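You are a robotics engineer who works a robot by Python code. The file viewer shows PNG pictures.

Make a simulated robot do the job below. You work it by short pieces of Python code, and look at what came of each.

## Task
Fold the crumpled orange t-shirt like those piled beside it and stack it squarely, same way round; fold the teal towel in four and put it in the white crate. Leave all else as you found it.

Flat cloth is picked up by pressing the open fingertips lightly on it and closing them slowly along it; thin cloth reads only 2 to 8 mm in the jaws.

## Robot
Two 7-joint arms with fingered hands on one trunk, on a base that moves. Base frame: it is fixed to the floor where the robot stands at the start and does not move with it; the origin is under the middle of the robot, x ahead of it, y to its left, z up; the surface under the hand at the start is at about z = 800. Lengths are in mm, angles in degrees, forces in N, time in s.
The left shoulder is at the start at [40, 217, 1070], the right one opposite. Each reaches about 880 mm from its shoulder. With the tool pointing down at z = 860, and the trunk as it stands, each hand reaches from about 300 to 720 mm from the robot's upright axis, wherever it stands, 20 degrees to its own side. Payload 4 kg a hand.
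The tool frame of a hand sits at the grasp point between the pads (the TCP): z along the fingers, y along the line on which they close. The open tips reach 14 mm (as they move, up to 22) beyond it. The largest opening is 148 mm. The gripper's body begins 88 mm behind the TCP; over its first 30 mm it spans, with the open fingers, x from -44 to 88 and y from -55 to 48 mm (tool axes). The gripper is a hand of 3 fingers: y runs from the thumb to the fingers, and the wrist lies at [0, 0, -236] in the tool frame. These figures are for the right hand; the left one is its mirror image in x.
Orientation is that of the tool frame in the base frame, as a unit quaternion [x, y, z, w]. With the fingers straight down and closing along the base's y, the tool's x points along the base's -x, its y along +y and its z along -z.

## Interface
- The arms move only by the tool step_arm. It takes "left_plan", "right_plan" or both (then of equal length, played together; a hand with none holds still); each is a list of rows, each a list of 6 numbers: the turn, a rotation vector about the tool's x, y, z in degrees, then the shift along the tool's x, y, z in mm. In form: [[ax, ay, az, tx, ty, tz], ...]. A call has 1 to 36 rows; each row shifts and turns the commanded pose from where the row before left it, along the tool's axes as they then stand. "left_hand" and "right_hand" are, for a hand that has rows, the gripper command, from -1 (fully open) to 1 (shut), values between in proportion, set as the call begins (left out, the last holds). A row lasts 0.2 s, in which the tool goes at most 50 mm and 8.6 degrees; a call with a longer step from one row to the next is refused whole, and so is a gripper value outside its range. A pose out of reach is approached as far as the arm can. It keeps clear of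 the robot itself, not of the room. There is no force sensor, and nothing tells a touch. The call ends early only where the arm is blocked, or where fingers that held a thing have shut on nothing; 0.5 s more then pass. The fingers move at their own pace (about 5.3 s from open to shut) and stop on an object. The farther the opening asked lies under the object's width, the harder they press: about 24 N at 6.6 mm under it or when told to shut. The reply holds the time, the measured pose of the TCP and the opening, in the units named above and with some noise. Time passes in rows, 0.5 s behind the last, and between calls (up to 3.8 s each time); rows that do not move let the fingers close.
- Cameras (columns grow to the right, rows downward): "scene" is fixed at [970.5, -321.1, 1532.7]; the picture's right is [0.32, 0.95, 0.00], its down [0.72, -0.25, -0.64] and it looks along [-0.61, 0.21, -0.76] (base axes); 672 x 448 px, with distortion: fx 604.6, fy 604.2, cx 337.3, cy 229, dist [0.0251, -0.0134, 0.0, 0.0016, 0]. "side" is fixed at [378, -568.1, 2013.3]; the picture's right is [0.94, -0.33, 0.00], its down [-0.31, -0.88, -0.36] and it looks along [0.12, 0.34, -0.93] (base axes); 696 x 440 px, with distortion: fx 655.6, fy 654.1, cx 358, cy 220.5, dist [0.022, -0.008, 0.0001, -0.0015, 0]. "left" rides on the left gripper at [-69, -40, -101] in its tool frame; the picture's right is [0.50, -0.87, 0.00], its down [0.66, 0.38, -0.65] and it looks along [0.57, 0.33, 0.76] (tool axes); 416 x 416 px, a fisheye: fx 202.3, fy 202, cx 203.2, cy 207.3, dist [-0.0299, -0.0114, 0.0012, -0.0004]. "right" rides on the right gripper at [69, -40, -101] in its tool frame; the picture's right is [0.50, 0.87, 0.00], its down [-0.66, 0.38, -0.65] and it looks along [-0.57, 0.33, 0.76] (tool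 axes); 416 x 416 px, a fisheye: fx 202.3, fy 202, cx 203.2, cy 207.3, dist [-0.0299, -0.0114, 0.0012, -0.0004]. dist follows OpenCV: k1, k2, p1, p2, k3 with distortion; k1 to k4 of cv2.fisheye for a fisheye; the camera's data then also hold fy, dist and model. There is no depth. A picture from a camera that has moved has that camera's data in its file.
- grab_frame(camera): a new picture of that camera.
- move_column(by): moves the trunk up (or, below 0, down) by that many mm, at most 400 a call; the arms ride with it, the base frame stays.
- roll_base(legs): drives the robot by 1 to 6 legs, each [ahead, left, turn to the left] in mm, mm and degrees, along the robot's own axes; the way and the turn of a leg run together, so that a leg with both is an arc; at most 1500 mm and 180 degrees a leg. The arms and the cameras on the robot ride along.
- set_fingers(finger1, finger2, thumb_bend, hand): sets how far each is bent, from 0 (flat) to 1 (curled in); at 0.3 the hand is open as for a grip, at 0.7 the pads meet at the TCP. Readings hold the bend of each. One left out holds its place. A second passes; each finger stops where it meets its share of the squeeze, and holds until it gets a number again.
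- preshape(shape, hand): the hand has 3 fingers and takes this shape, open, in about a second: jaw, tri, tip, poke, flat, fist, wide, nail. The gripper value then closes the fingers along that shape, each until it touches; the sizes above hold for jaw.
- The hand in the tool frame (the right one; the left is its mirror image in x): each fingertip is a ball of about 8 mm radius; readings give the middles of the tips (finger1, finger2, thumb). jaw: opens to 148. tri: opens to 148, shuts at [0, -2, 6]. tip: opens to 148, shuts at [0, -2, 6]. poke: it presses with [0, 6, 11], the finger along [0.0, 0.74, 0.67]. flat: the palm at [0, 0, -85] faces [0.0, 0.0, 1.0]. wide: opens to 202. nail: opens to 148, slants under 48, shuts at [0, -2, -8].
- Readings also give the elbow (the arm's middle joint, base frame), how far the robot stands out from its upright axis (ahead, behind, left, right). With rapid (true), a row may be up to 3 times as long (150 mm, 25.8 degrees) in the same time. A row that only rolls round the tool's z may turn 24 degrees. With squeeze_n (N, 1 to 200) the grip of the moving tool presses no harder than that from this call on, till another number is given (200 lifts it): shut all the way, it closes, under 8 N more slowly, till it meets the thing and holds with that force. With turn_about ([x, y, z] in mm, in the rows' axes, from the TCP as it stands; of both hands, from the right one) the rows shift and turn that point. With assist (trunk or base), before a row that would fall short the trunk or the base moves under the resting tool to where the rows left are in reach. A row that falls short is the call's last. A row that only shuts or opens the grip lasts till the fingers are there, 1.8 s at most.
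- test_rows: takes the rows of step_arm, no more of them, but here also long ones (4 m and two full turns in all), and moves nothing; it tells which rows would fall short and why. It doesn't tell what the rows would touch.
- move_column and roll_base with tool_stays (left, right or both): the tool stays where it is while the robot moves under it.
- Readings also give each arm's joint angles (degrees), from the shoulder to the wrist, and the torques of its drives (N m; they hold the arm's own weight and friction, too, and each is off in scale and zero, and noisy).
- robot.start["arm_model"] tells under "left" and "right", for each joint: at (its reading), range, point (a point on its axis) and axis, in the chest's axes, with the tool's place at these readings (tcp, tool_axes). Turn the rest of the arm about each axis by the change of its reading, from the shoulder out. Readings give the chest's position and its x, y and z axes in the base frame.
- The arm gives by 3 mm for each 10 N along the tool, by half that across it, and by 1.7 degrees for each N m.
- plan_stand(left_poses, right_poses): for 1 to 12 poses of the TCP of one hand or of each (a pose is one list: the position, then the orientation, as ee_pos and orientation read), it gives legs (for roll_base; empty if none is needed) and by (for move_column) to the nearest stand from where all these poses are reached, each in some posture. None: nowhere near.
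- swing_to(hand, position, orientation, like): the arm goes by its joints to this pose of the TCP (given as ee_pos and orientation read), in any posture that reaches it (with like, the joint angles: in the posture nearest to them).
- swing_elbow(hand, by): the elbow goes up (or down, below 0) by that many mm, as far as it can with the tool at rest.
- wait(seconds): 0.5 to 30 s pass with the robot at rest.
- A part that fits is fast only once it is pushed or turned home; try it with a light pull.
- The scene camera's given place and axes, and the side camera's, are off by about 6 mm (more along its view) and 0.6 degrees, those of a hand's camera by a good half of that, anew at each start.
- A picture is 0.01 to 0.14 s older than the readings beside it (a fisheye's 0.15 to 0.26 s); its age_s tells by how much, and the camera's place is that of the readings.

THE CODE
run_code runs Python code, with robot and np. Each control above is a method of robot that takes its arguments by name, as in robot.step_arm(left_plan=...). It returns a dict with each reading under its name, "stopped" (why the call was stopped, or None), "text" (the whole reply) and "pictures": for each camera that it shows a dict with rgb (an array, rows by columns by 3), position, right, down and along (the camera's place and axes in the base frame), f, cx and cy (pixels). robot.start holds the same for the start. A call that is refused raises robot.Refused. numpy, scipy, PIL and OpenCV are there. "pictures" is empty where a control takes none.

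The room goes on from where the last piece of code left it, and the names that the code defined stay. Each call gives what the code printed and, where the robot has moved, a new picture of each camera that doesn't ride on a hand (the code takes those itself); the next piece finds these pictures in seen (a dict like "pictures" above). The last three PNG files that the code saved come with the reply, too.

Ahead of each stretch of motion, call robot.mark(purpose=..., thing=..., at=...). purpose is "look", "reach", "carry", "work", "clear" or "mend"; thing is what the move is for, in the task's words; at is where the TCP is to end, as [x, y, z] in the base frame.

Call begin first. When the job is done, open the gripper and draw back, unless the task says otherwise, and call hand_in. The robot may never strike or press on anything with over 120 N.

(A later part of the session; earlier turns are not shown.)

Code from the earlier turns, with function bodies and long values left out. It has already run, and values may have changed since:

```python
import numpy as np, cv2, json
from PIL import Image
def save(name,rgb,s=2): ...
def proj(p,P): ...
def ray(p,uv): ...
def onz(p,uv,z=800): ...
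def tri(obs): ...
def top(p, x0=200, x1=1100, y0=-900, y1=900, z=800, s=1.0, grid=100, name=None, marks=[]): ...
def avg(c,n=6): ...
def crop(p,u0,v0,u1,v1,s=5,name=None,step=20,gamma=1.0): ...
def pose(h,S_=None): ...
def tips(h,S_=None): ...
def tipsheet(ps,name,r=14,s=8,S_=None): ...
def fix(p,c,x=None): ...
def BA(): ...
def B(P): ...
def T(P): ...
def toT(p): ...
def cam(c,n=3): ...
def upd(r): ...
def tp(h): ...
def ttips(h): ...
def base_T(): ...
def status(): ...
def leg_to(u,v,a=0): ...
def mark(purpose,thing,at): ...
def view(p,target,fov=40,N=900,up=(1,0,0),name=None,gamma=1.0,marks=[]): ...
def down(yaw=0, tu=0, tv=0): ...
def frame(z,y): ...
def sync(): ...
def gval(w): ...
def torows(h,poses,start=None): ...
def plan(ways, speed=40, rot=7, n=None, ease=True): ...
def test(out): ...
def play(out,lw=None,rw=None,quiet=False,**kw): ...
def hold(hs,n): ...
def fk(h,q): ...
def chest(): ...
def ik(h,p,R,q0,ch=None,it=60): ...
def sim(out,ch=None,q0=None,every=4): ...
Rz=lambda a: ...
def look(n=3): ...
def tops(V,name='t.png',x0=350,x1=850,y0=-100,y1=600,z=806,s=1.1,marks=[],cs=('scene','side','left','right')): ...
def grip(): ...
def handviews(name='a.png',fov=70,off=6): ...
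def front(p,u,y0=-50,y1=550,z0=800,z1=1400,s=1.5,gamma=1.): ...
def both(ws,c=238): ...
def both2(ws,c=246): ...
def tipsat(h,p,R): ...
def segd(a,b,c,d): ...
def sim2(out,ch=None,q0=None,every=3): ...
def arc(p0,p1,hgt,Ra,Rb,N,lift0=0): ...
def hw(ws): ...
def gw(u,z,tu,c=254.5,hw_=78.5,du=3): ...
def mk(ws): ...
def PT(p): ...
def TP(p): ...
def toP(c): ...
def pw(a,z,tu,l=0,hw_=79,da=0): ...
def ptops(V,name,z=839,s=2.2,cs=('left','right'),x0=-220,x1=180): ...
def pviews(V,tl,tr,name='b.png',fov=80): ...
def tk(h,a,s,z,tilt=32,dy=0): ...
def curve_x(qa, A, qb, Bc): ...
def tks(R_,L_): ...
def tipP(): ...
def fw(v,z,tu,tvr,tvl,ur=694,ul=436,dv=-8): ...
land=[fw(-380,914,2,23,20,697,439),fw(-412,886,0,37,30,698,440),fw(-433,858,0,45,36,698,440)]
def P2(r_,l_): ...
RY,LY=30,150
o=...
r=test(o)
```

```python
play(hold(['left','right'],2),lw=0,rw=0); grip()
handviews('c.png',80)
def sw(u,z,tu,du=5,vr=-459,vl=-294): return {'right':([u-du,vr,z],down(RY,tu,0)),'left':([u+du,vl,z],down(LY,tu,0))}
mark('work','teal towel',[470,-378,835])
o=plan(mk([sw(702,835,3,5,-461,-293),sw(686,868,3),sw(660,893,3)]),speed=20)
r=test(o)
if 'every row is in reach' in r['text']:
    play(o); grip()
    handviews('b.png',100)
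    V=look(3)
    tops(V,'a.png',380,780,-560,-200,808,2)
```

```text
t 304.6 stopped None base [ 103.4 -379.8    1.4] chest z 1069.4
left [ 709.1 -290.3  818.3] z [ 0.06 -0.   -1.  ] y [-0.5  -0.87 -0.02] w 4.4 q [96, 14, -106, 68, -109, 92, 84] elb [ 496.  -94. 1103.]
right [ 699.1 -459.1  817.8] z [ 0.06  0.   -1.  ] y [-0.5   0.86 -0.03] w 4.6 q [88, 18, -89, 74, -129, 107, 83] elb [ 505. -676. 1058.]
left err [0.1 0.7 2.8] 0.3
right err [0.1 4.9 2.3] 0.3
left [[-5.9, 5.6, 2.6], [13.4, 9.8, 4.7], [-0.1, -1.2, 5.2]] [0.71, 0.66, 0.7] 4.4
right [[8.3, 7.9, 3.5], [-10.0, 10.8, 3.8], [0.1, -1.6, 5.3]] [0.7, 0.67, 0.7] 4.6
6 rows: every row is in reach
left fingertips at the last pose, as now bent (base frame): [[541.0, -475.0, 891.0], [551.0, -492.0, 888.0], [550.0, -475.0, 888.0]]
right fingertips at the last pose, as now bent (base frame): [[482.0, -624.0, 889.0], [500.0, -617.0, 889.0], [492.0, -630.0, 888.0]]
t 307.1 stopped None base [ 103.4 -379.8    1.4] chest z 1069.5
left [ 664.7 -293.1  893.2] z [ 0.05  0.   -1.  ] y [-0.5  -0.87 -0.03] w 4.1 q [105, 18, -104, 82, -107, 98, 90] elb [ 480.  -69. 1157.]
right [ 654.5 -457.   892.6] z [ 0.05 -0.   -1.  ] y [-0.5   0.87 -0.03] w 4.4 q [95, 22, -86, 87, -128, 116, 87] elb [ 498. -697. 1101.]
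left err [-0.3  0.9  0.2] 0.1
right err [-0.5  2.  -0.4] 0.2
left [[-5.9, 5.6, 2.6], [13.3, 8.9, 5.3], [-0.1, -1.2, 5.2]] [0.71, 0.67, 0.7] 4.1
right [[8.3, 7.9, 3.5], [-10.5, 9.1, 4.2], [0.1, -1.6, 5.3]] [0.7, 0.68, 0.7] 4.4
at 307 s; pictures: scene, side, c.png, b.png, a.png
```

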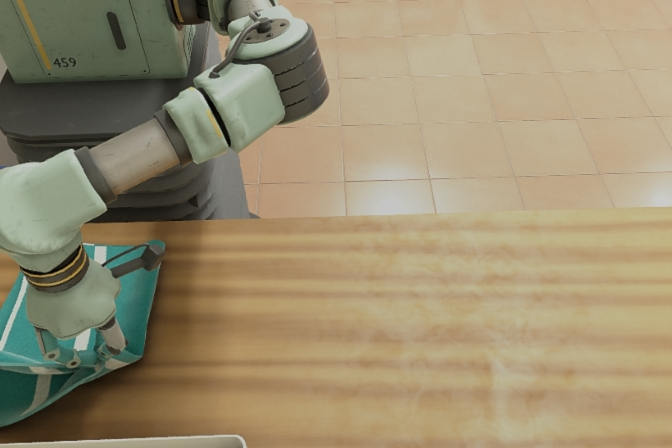

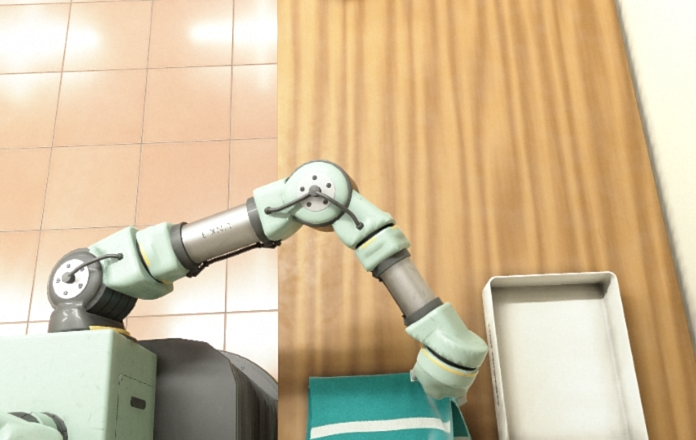

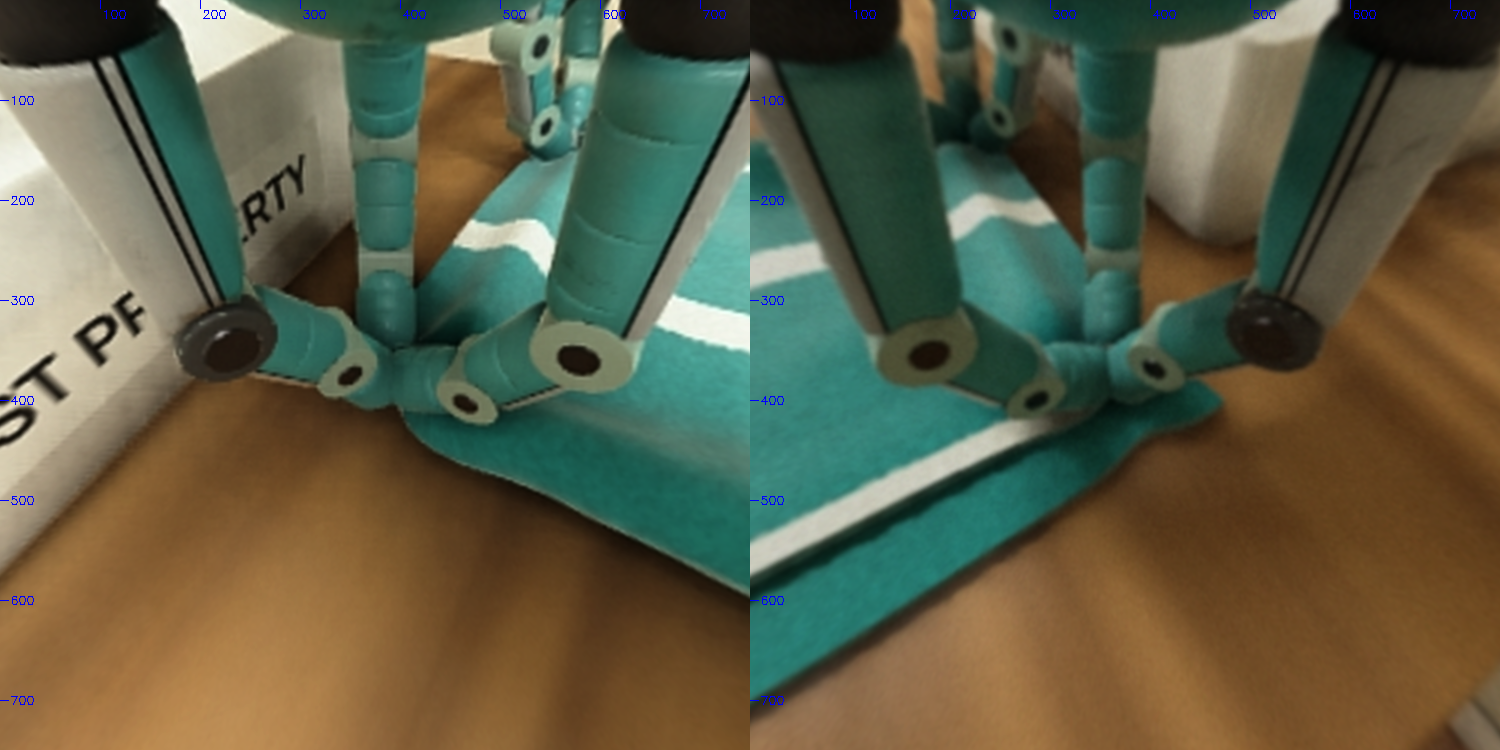

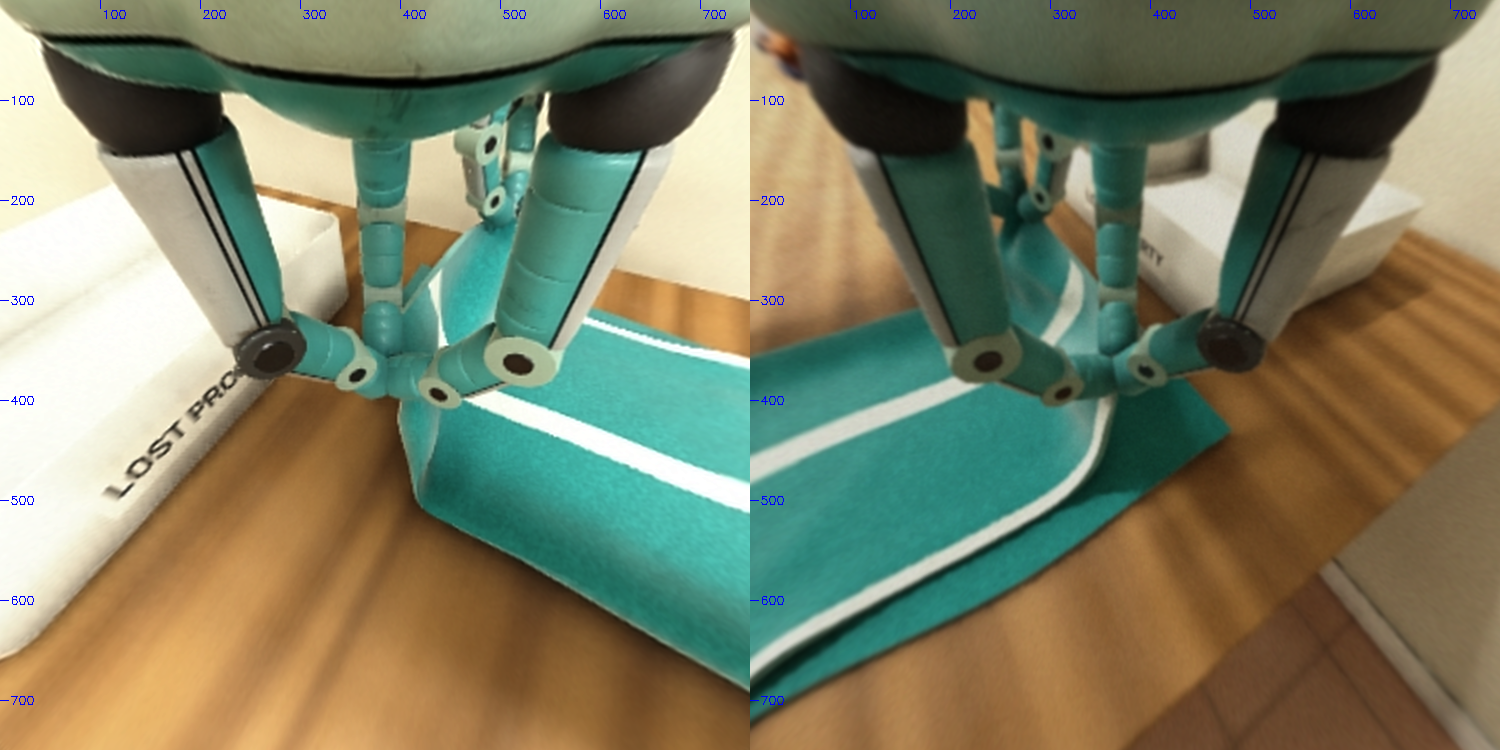

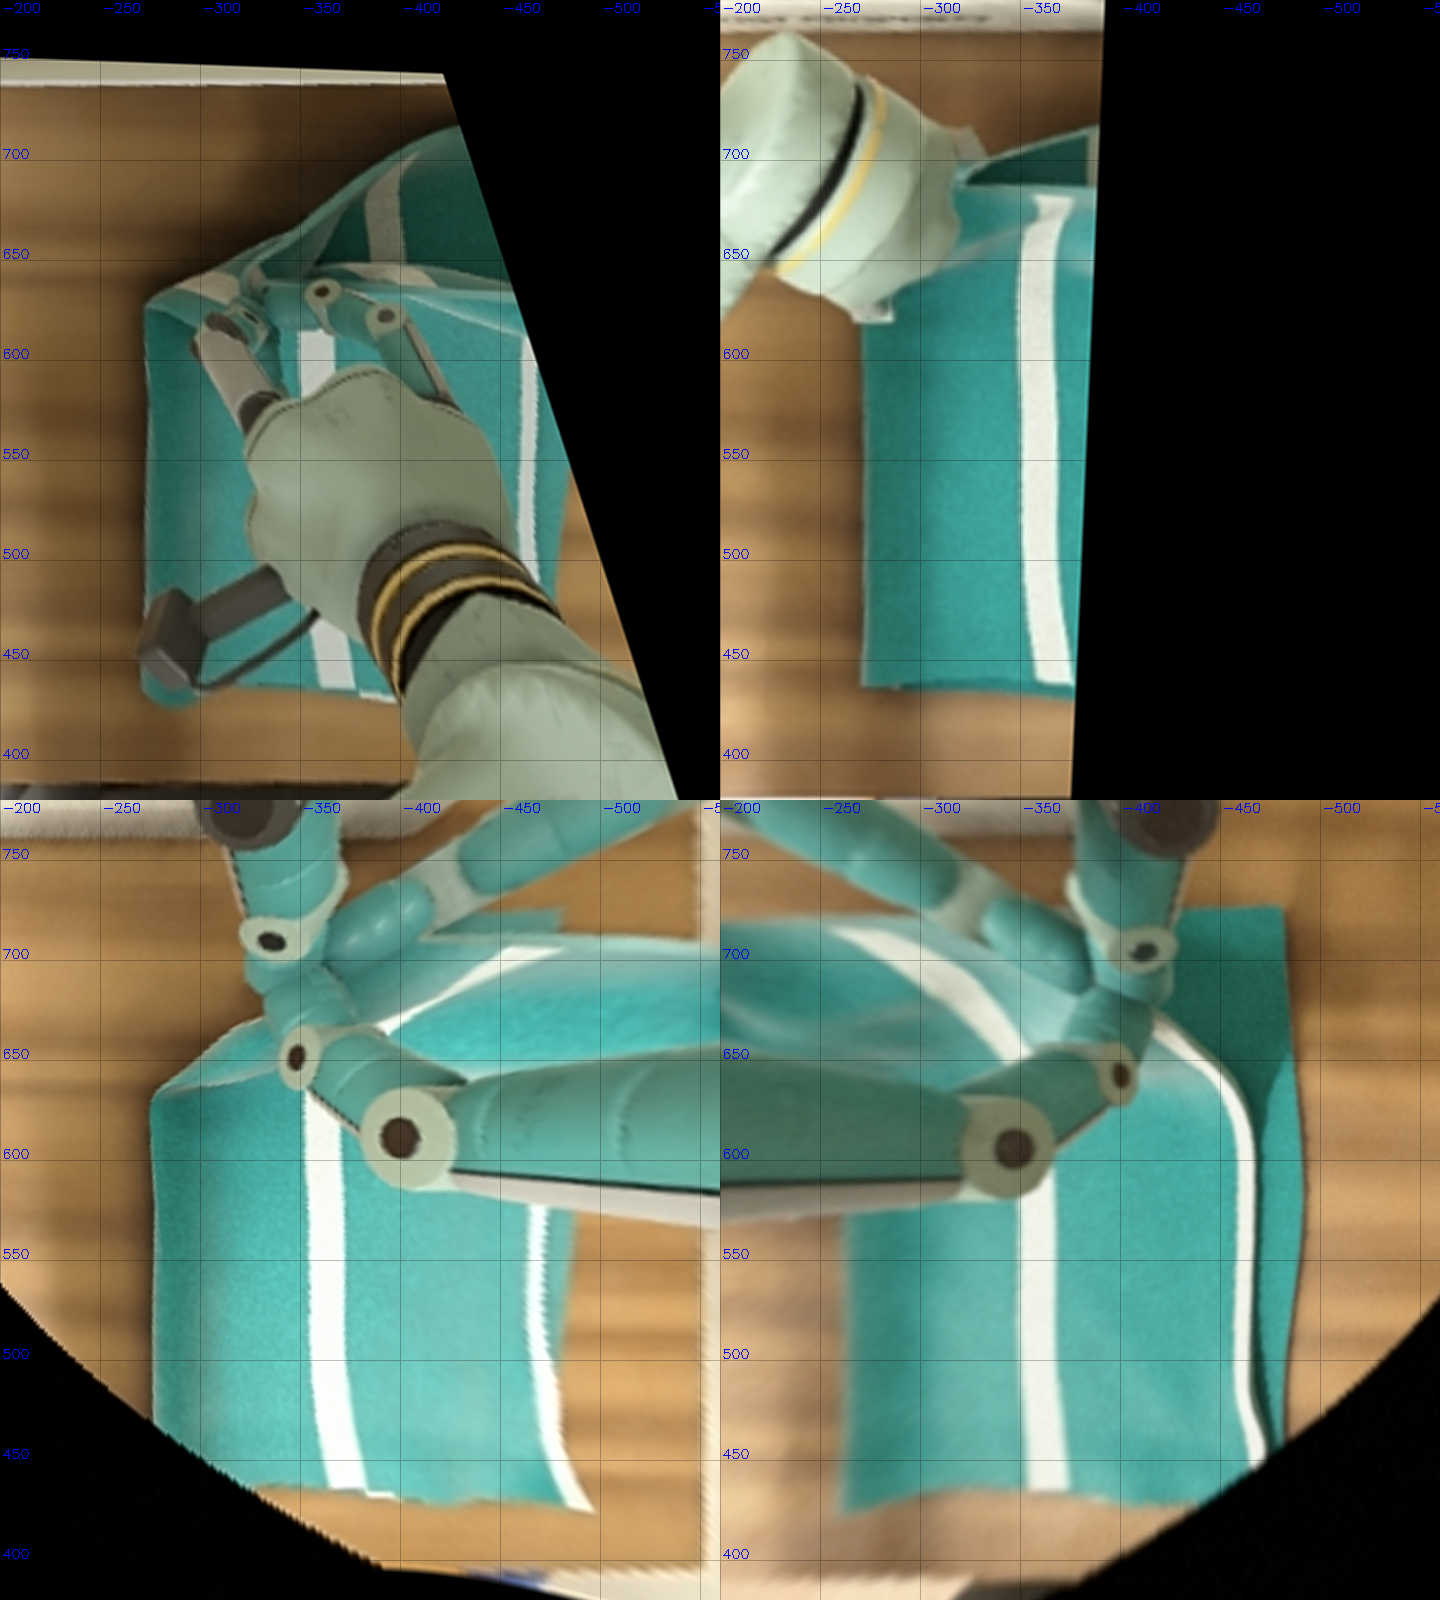

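```python
mark('mend','teal towel',[704,-458,816])
o=plan(mk([P2(([684,-459,866],down(RY,1,2)),([694,-293,866],down(LY,3,0))),P2(([702,-459,836],down(RY,-1,4)),([713,-293,834],down(LY,3,0))),P2(([703,-459,828],down(RY,-1.5,5)),([714,-293,824],down(LY,3,0)))]),speed=22)
r=test(o)
if 'every row is in reach' in r['text']:
    play(o,quiet=True)
    play(hold(['right'],2),rw=36); grip()
    V=look(4)
    b=top(V['right'],650,770,-520,-400,z=806,s=6,grid=10,marks=list(ttips('right')))
    p,R=tp('right'); a=view(V['right'],p+R.apply([0,0,10]),fov=70,N=720,up=(0,0,1),gamma=0.9)['im']
    Image.fromarray(np.hstack([a,b])).save('a.png'); print(ttips('right').round(1))
```

```text
5 rows: every row is in reach
left fingertips at the last pose, as now bent (base frame): [[588.0, -489.0, 822.0], [599.0, -505.0, 819.0], [597.0, -488.0, 819.0]]
right fingertips at the last pose, as now bent (base frame): [[528.0, -638.0, 825.0], [546.0, -632.0, 825.0], [538.0, -644.0, 823.0]]
t 310.0 stopped None base [ 103.4 -379.8    1.4] chest z 1069.5
left [ 713.7 -292.4  824. ] z [ 0.05  0.   -1.  ] y [-0.5  -0.87 -0.03] w 4.1 q [97, 13, -106, 67, -108, 93, 83] elb [ 496. -100. 1107.]
right [ 703.1 -457.1  827.1] z [-0.02  0.09 -1.  ] y [-0.5   0.86  0.09] w 37.7 q [87, 18, -85, 68, -125, 108, 76] elb [ 505. -675. 1056.]
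right err [ 0.1  1.9 -0.9] 0.2
left [[-5.9, 5.6, 2.6], [13.3, 8.9, 5.3], [-0.1, -1.2, 5.2]] [0.71, 0.67, 0.7] 4.1
right [[23.2, 13.3, 5.0], [-23.6, 13.5, 6.3], [0.1, -25.9, 5.7]] [0.6, 0.6, 0.6] 37.7
[[ 676.2 -456.8  822.7]
 [ 716.6 -433.1  822.6]
 [ 715.8 -478.9  819.1]]
at 310 s; pictures: scene, side, a.png
```

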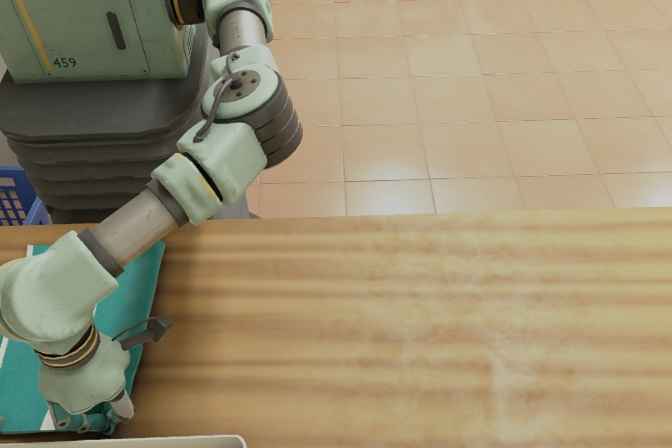

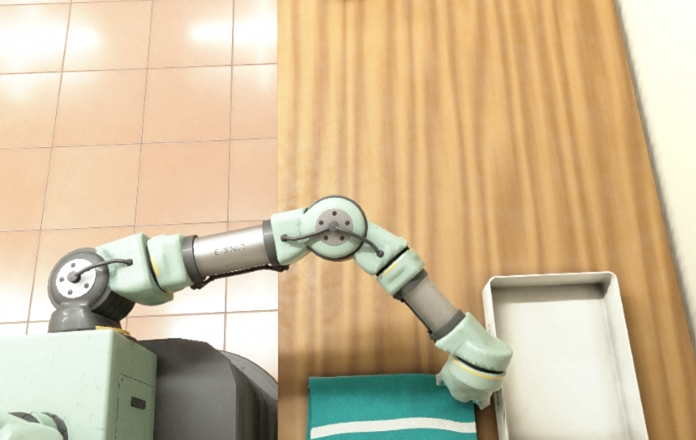

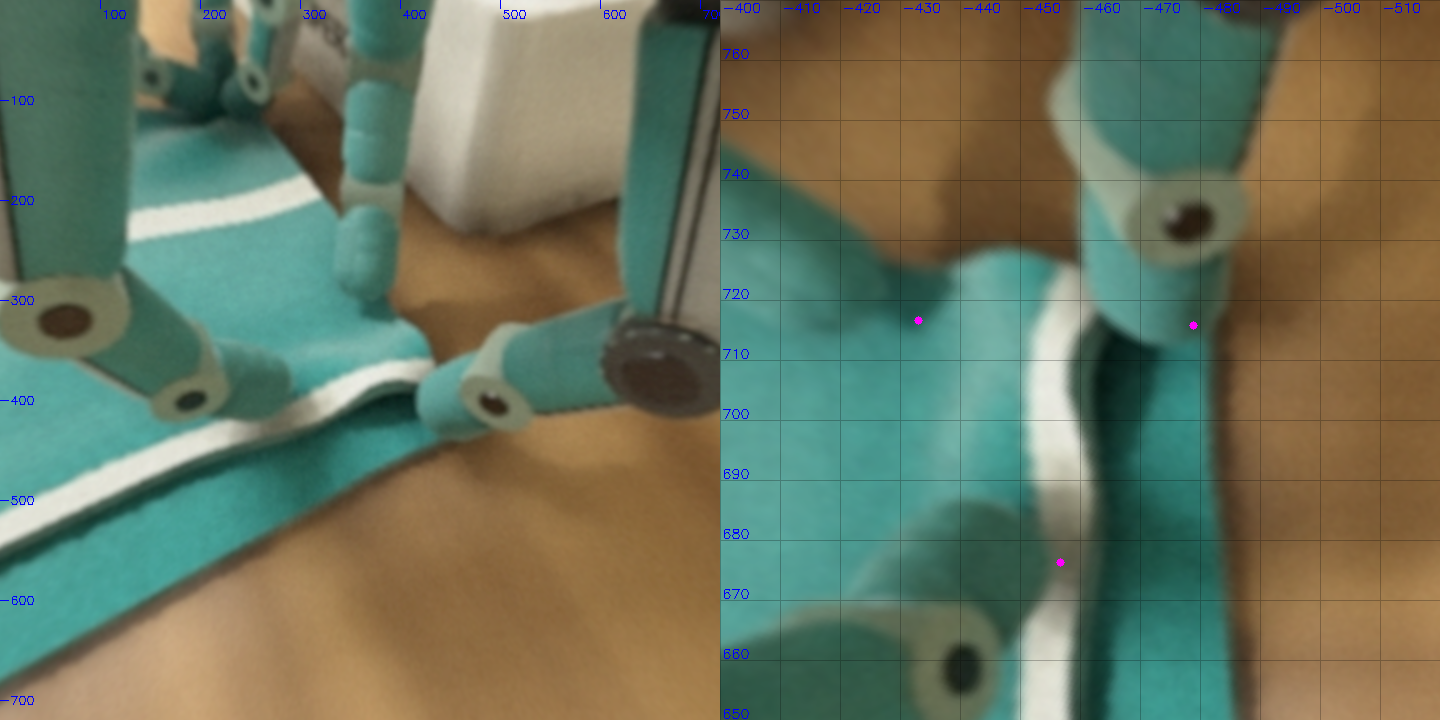

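```python
o=plan({'right':[([703,-457.5,815],down(RY,-1.5,5))]},speed=10)
play(o); print(ttips('right').round(1))
play(hold(['right'],2),rw=0); grip()
V=look(4)
b=top(V['right'],650,770,-520,-400,z=806,s=6,grid=10,marks=list(ttips('right')))
p,R=tp('right'); a=view(V['right'],p+R.apply([0,0,10]),fov=70,N=720,up=(0,0,1),gamma=0.9)['im']
Image.fromarray(np.hstack([a,b])).save('a.png'); print(ttips('right').round(1))
```

```text
t 311.1 stopped None base [ 103.4 -379.8    1.4] chest z 1069.7
left [ 713.4 -292.4  824.3] z [ 0.05 -0.   -1.  ] y [-0.5  -0.87 -0.03] w 4.1 q [97, 13, -106, 66, -108, 93, 83] elb [ 497. -101. 1107.]
right [ 703.2 -456.   818.9] z [-0.02  0.09 -1.  ] y [-0.5   0.86  0.09] w 36.8 q [86, 18, -85, 68, -125, 108, 77] elb [ 505. -673. 1050.]
right err [0.2 1.5 3.9] 0.3
[[ 676.2 -455.8  813.8]
 [ 716.8 -432.   814.4]
 [ 715.9 -477.9  811. ]]
t 313.3 stopped None base [ 103.4 -379.8    1.4] chest z 1069.6
left [ 713.5 -292.4  824.2] z [ 0.05 -0.   -1.  ] y [-0.5  -0.87 -0.03] w 4.1 q [97, 13, -106, 66, -108, 93, 83] elb [ 497. -101. 1106.]
right [ 702.7 -454.6  818. ] z [-0.02  0.09 -1.  ] y [-0.5   0.86  0.09] w 9.0 q [86, 18, -85, 68, -125, 107, 77] elb [ 505. -673. 1049.]
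right err [-0.3  2.9  3. ] 0.3
left [[-5.9, 5.6, 2.6], [13.3, 8.9, 5.3], [-0.1, -1.2, 5.2]] [0.71, 0.67, 0.7] 4.1
right [[10.1, 10.4, 4.1], [-11.2, 8.4, 3.8], [0.1, -3.7, 4.4]] [0.68, 0.67, 0.71] 9.0
[[ 688.7 -450.3  814.6]
 [ 708.1 -441.4  815.3]
 [ 704.4 -457.4  813.3]]
at 313 s; pictures: scene, side, a.png
```

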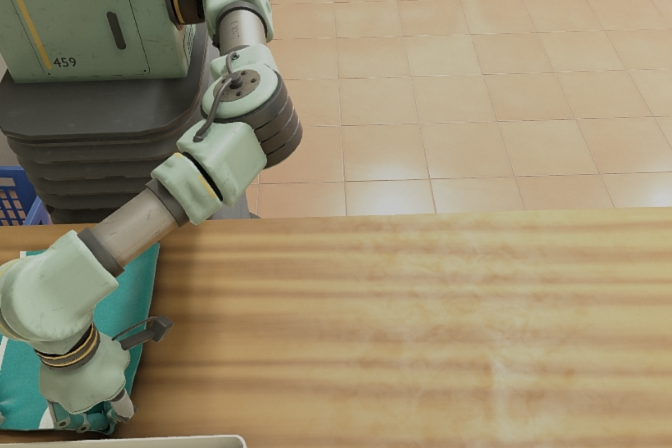

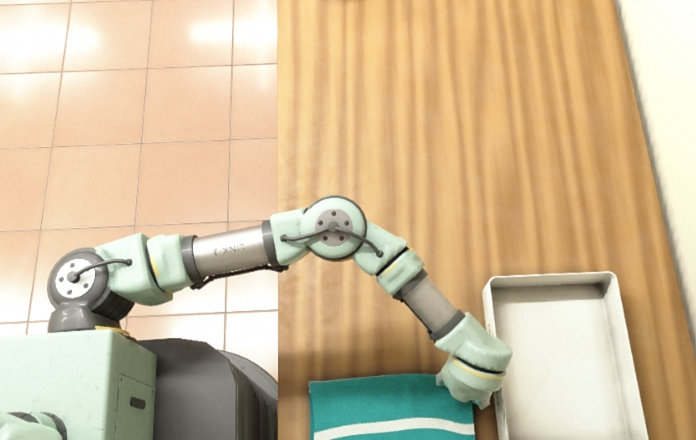

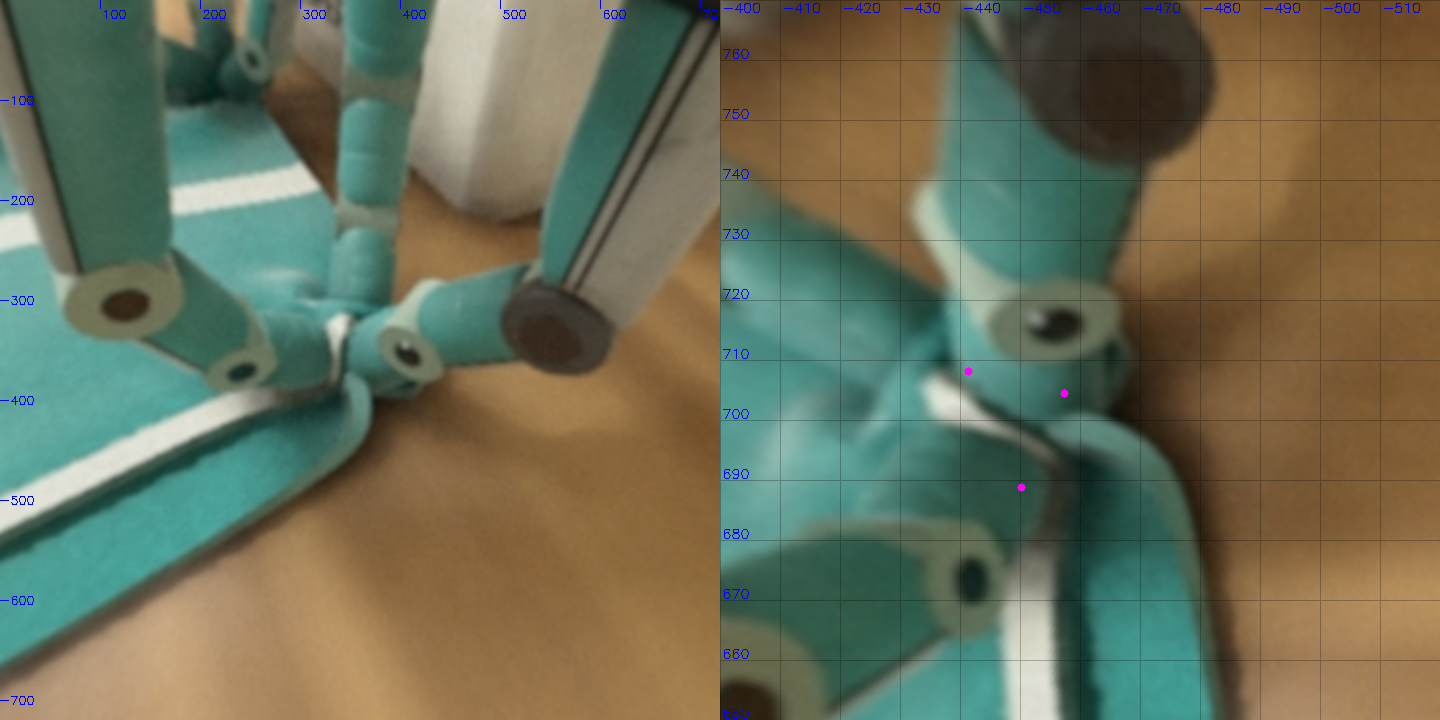

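```python
mark('work','teal towel',[475,-378,835])
def sw(u,z,tu,du=5,vr=-456,vl=-294,tv=0): return {'right':([u-du,vr,z],down(RY,tu,tv)),'left':([u+du,vl,z],down(LY,tu,0))}
o=plan(mk([sw(705,836,1,5,tv=4),sw(689,868,2,tv=2),sw(660,893,3)]),speed=20)
r=test(o)
if 'every row is in reach' in r['text']:
    play(o); grip()
    handviews('b.png',100)
    V=look(3)
    tops(V,'a.png',380,780,-560,-200,808,2)
```

```text
6 rows: every row is in reach
left fingertips at the last pose, as now bent (base frame): [[541.0, -475.0, 891.0], [551.0, -491.0, 888.0], [550.0, -475.0, 888.0]]
right fingertips at the last pose, as now bent (base frame): [[480.0, -619.0, 888.0], [502.0, -616.0, 889.0], [493.0, -631.0, 889.0]]
t 315.1 stopped None base [ 103.4 -379.8    1.4] chest z 1069.6
left [ 664.8 -293.   892.7] z [ 0.05 -0.   -1.  ] y [-0.5  -0.87 -0.02] w 4.1 q [105, 18, -104, 81, -107, 98, 90] elb [ 481.  -70. 1156.]
right [ 655.  -454.2  893. ] z [ 0.05  0.   -1.  ] y [-0.5   0.86 -0.03] w 8.7 q [95, 22, -87, 86, -127, 115, 88] elb [ 498. -695. 1103.]
left err [-0.2  1.  -0.3] 0.4
right err [0.  1.8 0. ] 0.2
left [[-5.9, 5.6, 2.6], [13.3, 8.9, 5.3], [-0.1, -1.2, 5.2]] [0.71, 0.67, 0.7] 4.1
right [[9.7, 8.6, 4.1], [-11.2, 8.4, 3.8], [0.1, -3.7, 4.4]] [0.68, 0.68, 0.71] 8.7
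at 315 s; pictures: scene, side, b.png, a.png
```

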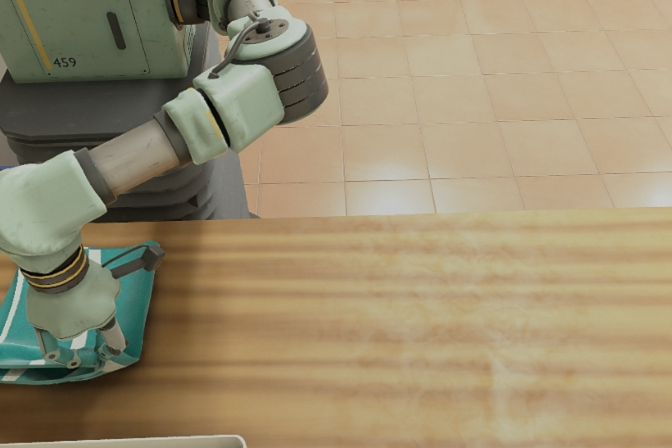

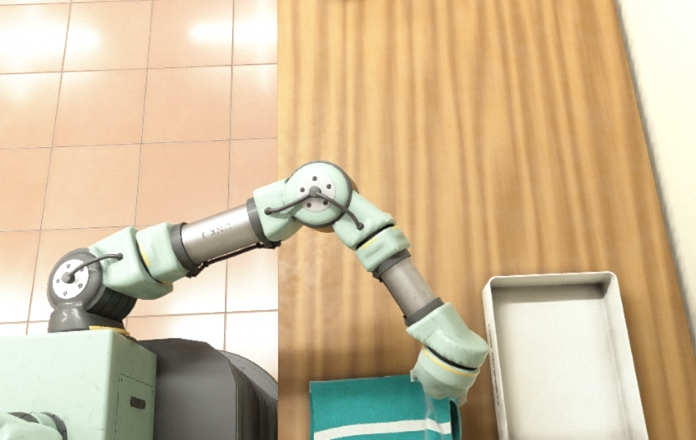

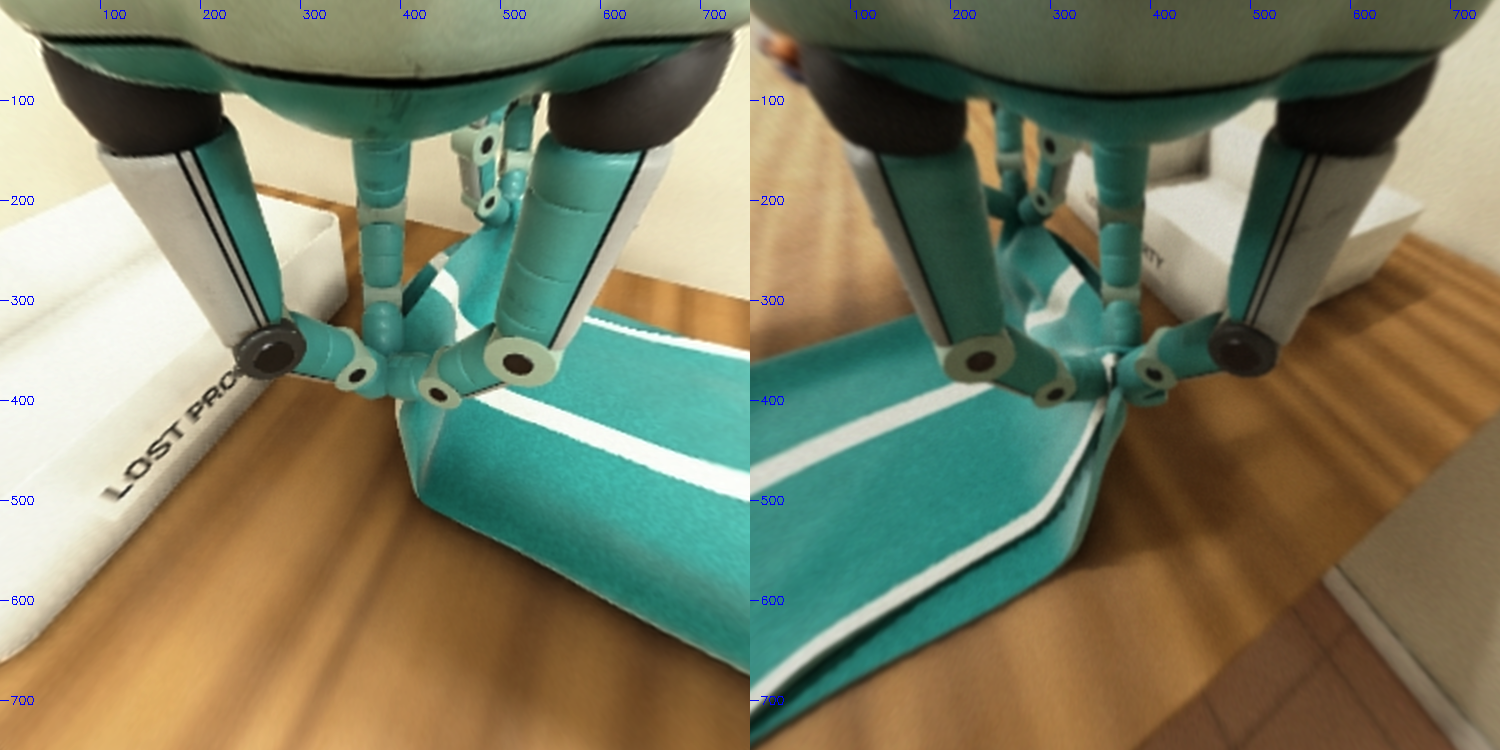

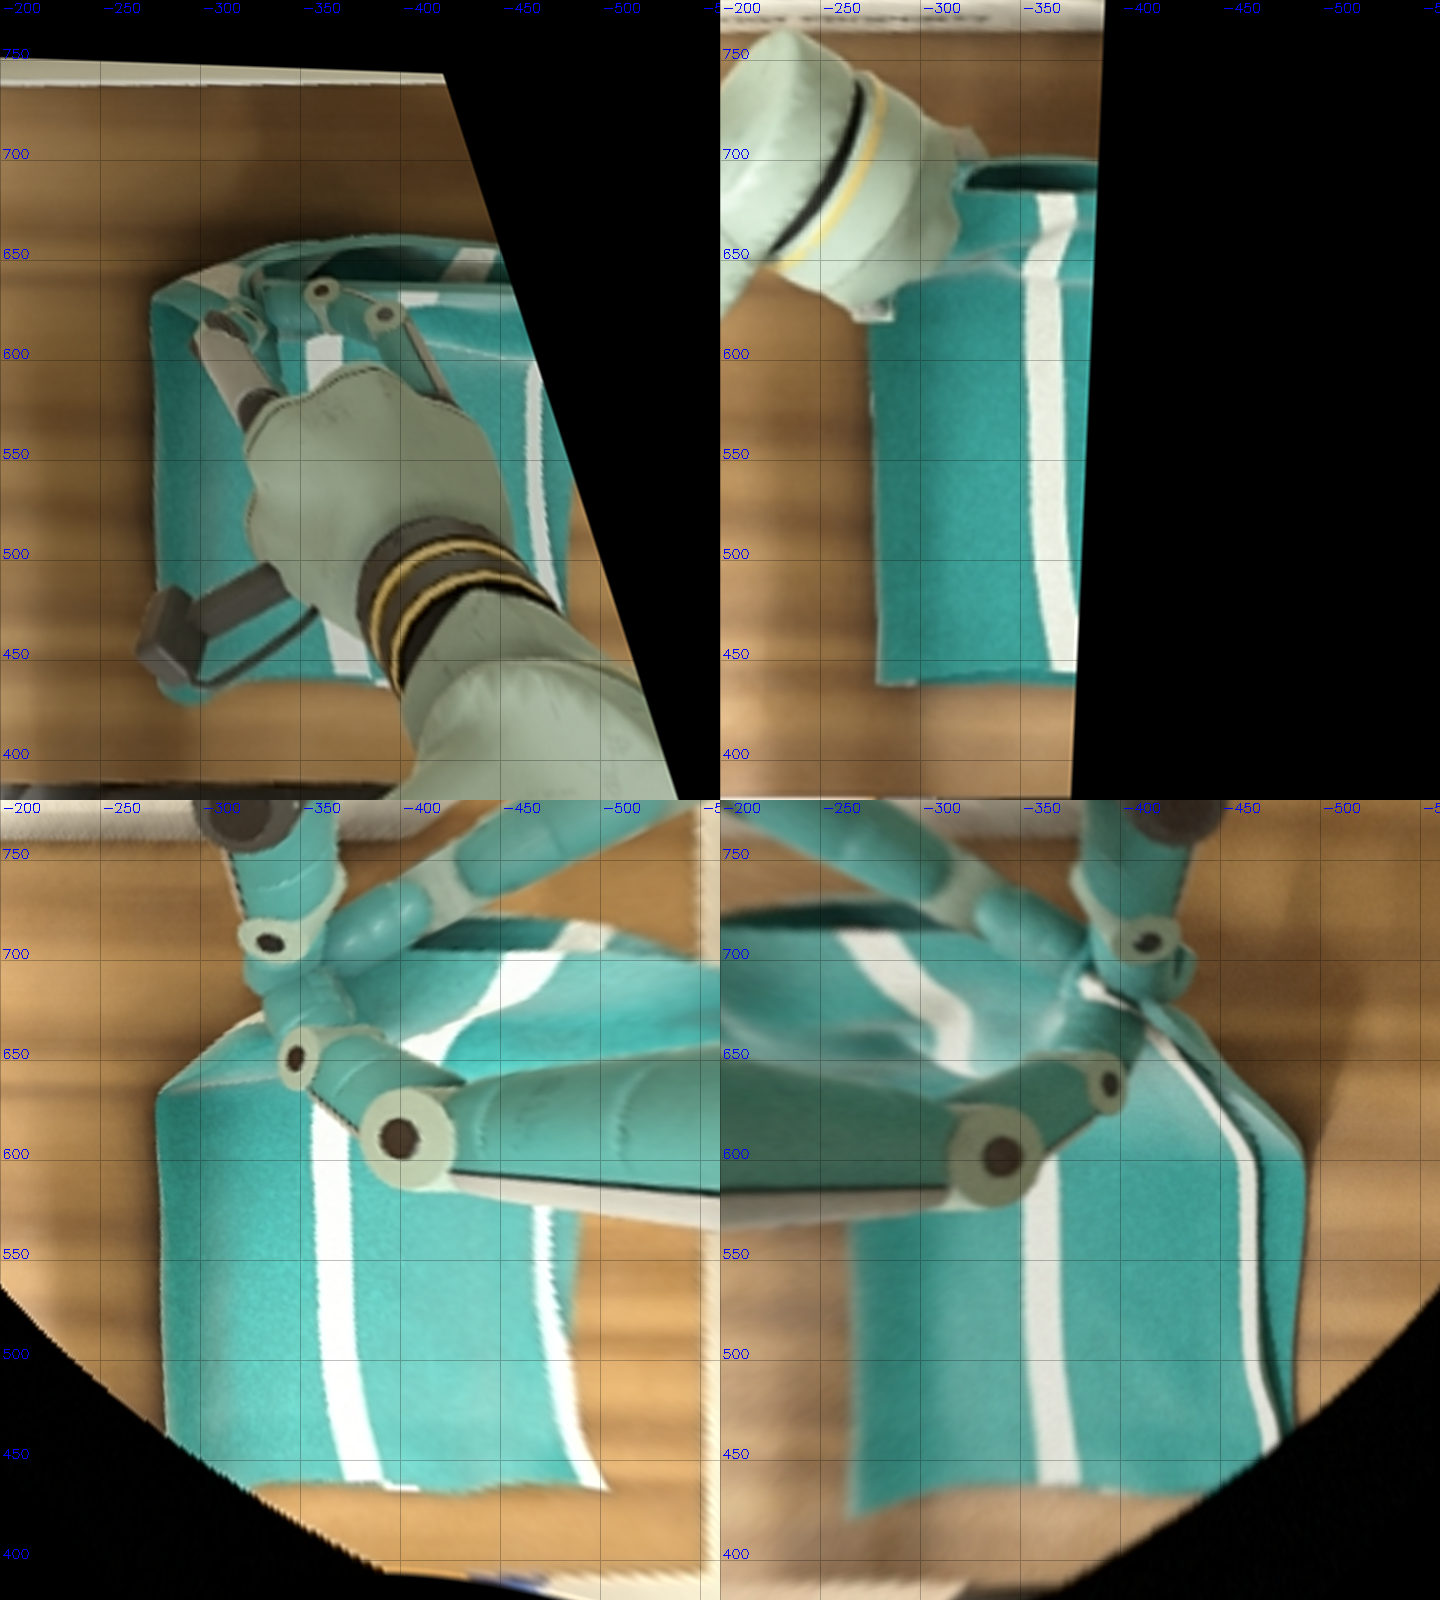

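```python
b=base_T()
r=upd(robot.roll_base(legs=[leg_to(b[0]-82,b[1]-3,b[2])])); print(r['stopped']); sync(); status()
o=plan(mk([sw(548,880,24,2,-459,-297),sw(520,858,42,1,-460,-297)]),speed=18,rot=7)
r=test(o); sim2(o)
if 'every row is in reach' in r['text']:
    play(o); grip()
    V=look(3)
    tops(V,'a.png',380,680,-560,-200,812,2.2)
    handviews('b.png',110)
```

```text
None
t 317.1 stopped None base [  19.  -385.8    1.3] chest z 1069.6
left [ 581.1 -296.   892.9] z [ 0.05  0.   -1.  ] y [-0.5  -0.87 -0.03] w 4.1 q [105, 18, -104, 82, -107, 98, 90] elb [ 398.  -72. 1157.]
right [ 571.2 -456.7  892.8] z [ 0.05  0.   -1.  ] y [-0.5   0.86 -0.03] w 8.7 q [95, 22, -87, 86, -127, 116, 88] elb [ 415. -698. 1103.]
7 rows: every row is in reach
left fingertips at the last pose, as now bent (base frame): [[405.0, -437.0, 851.0], [414.0, -453.0, 859.0], [414.0, -437.0, 855.0]]
right fingertips at the last pose, as now bent (base frame): [[355.0, -587.0, 846.0], [372.0, -582.0, 859.0], [364.0, -597.0, 856.0]]
2 d 162 2 2  l [106, 24, -105, 105, -124, 89, 115] e0 elb [388, -38, 1155] r [93, 27, -87, 107, -141, 110, 106] e0 elb [407, -729, 1088]
5 d 163 2 2  l [106, 23, -114, 127, -156, 93, 143] e0 elb [389, -39, 1153] r [96, 27, -102, 129, -164, 108, 132] e0 elb [404, -733, 1100]
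6 d 163 2 2  l [107, 22, -118, 130, -161, 94, 149] e0 elb [391, -48, 1157] r [104, 24, -115, 131, -164, 101, 146] e0 elb [405, -713, 1142]
t 319.3 stopped None base [  18.9 -385.8    1.3] chest z 1068.8
left [ 520.7 -297.4  857.9] z [ 0.67  0.   -0.74] y [-0.37 -0.87 -0.34] w 4.1 q [105, 23, -115, 130, -163, 98, 146] elb [ 390.  -43. 1146.]
right [ 519.2 -460.1  857.8] z [ 0.67 -0.   -0.74] y [-0.37  0.87 -0.34] w 8.5 q [105, 23, -115, 132, -164, 101, 146] elb [ 404. -713. 1145.]
left err [-0.3 -0.4 -0.1] 0.2
right err [ 0.2 -0.1 -0.2] 0.1
left [[-5.9, 5.6, 2.6], [12.9, 10.1, 4.6], [-0.1, -1.2, 5.2]] [0.71, 0.66, 0.7] 4.1
right [[8.8, 8.9, 4.9], [-11.2, 8.4, 3.8], [0.1, -3.7, 4.4]] [0.69, 0.68, 0.71] 8.5
at 319 s; pictures: scene, side, a.png, b.png
```

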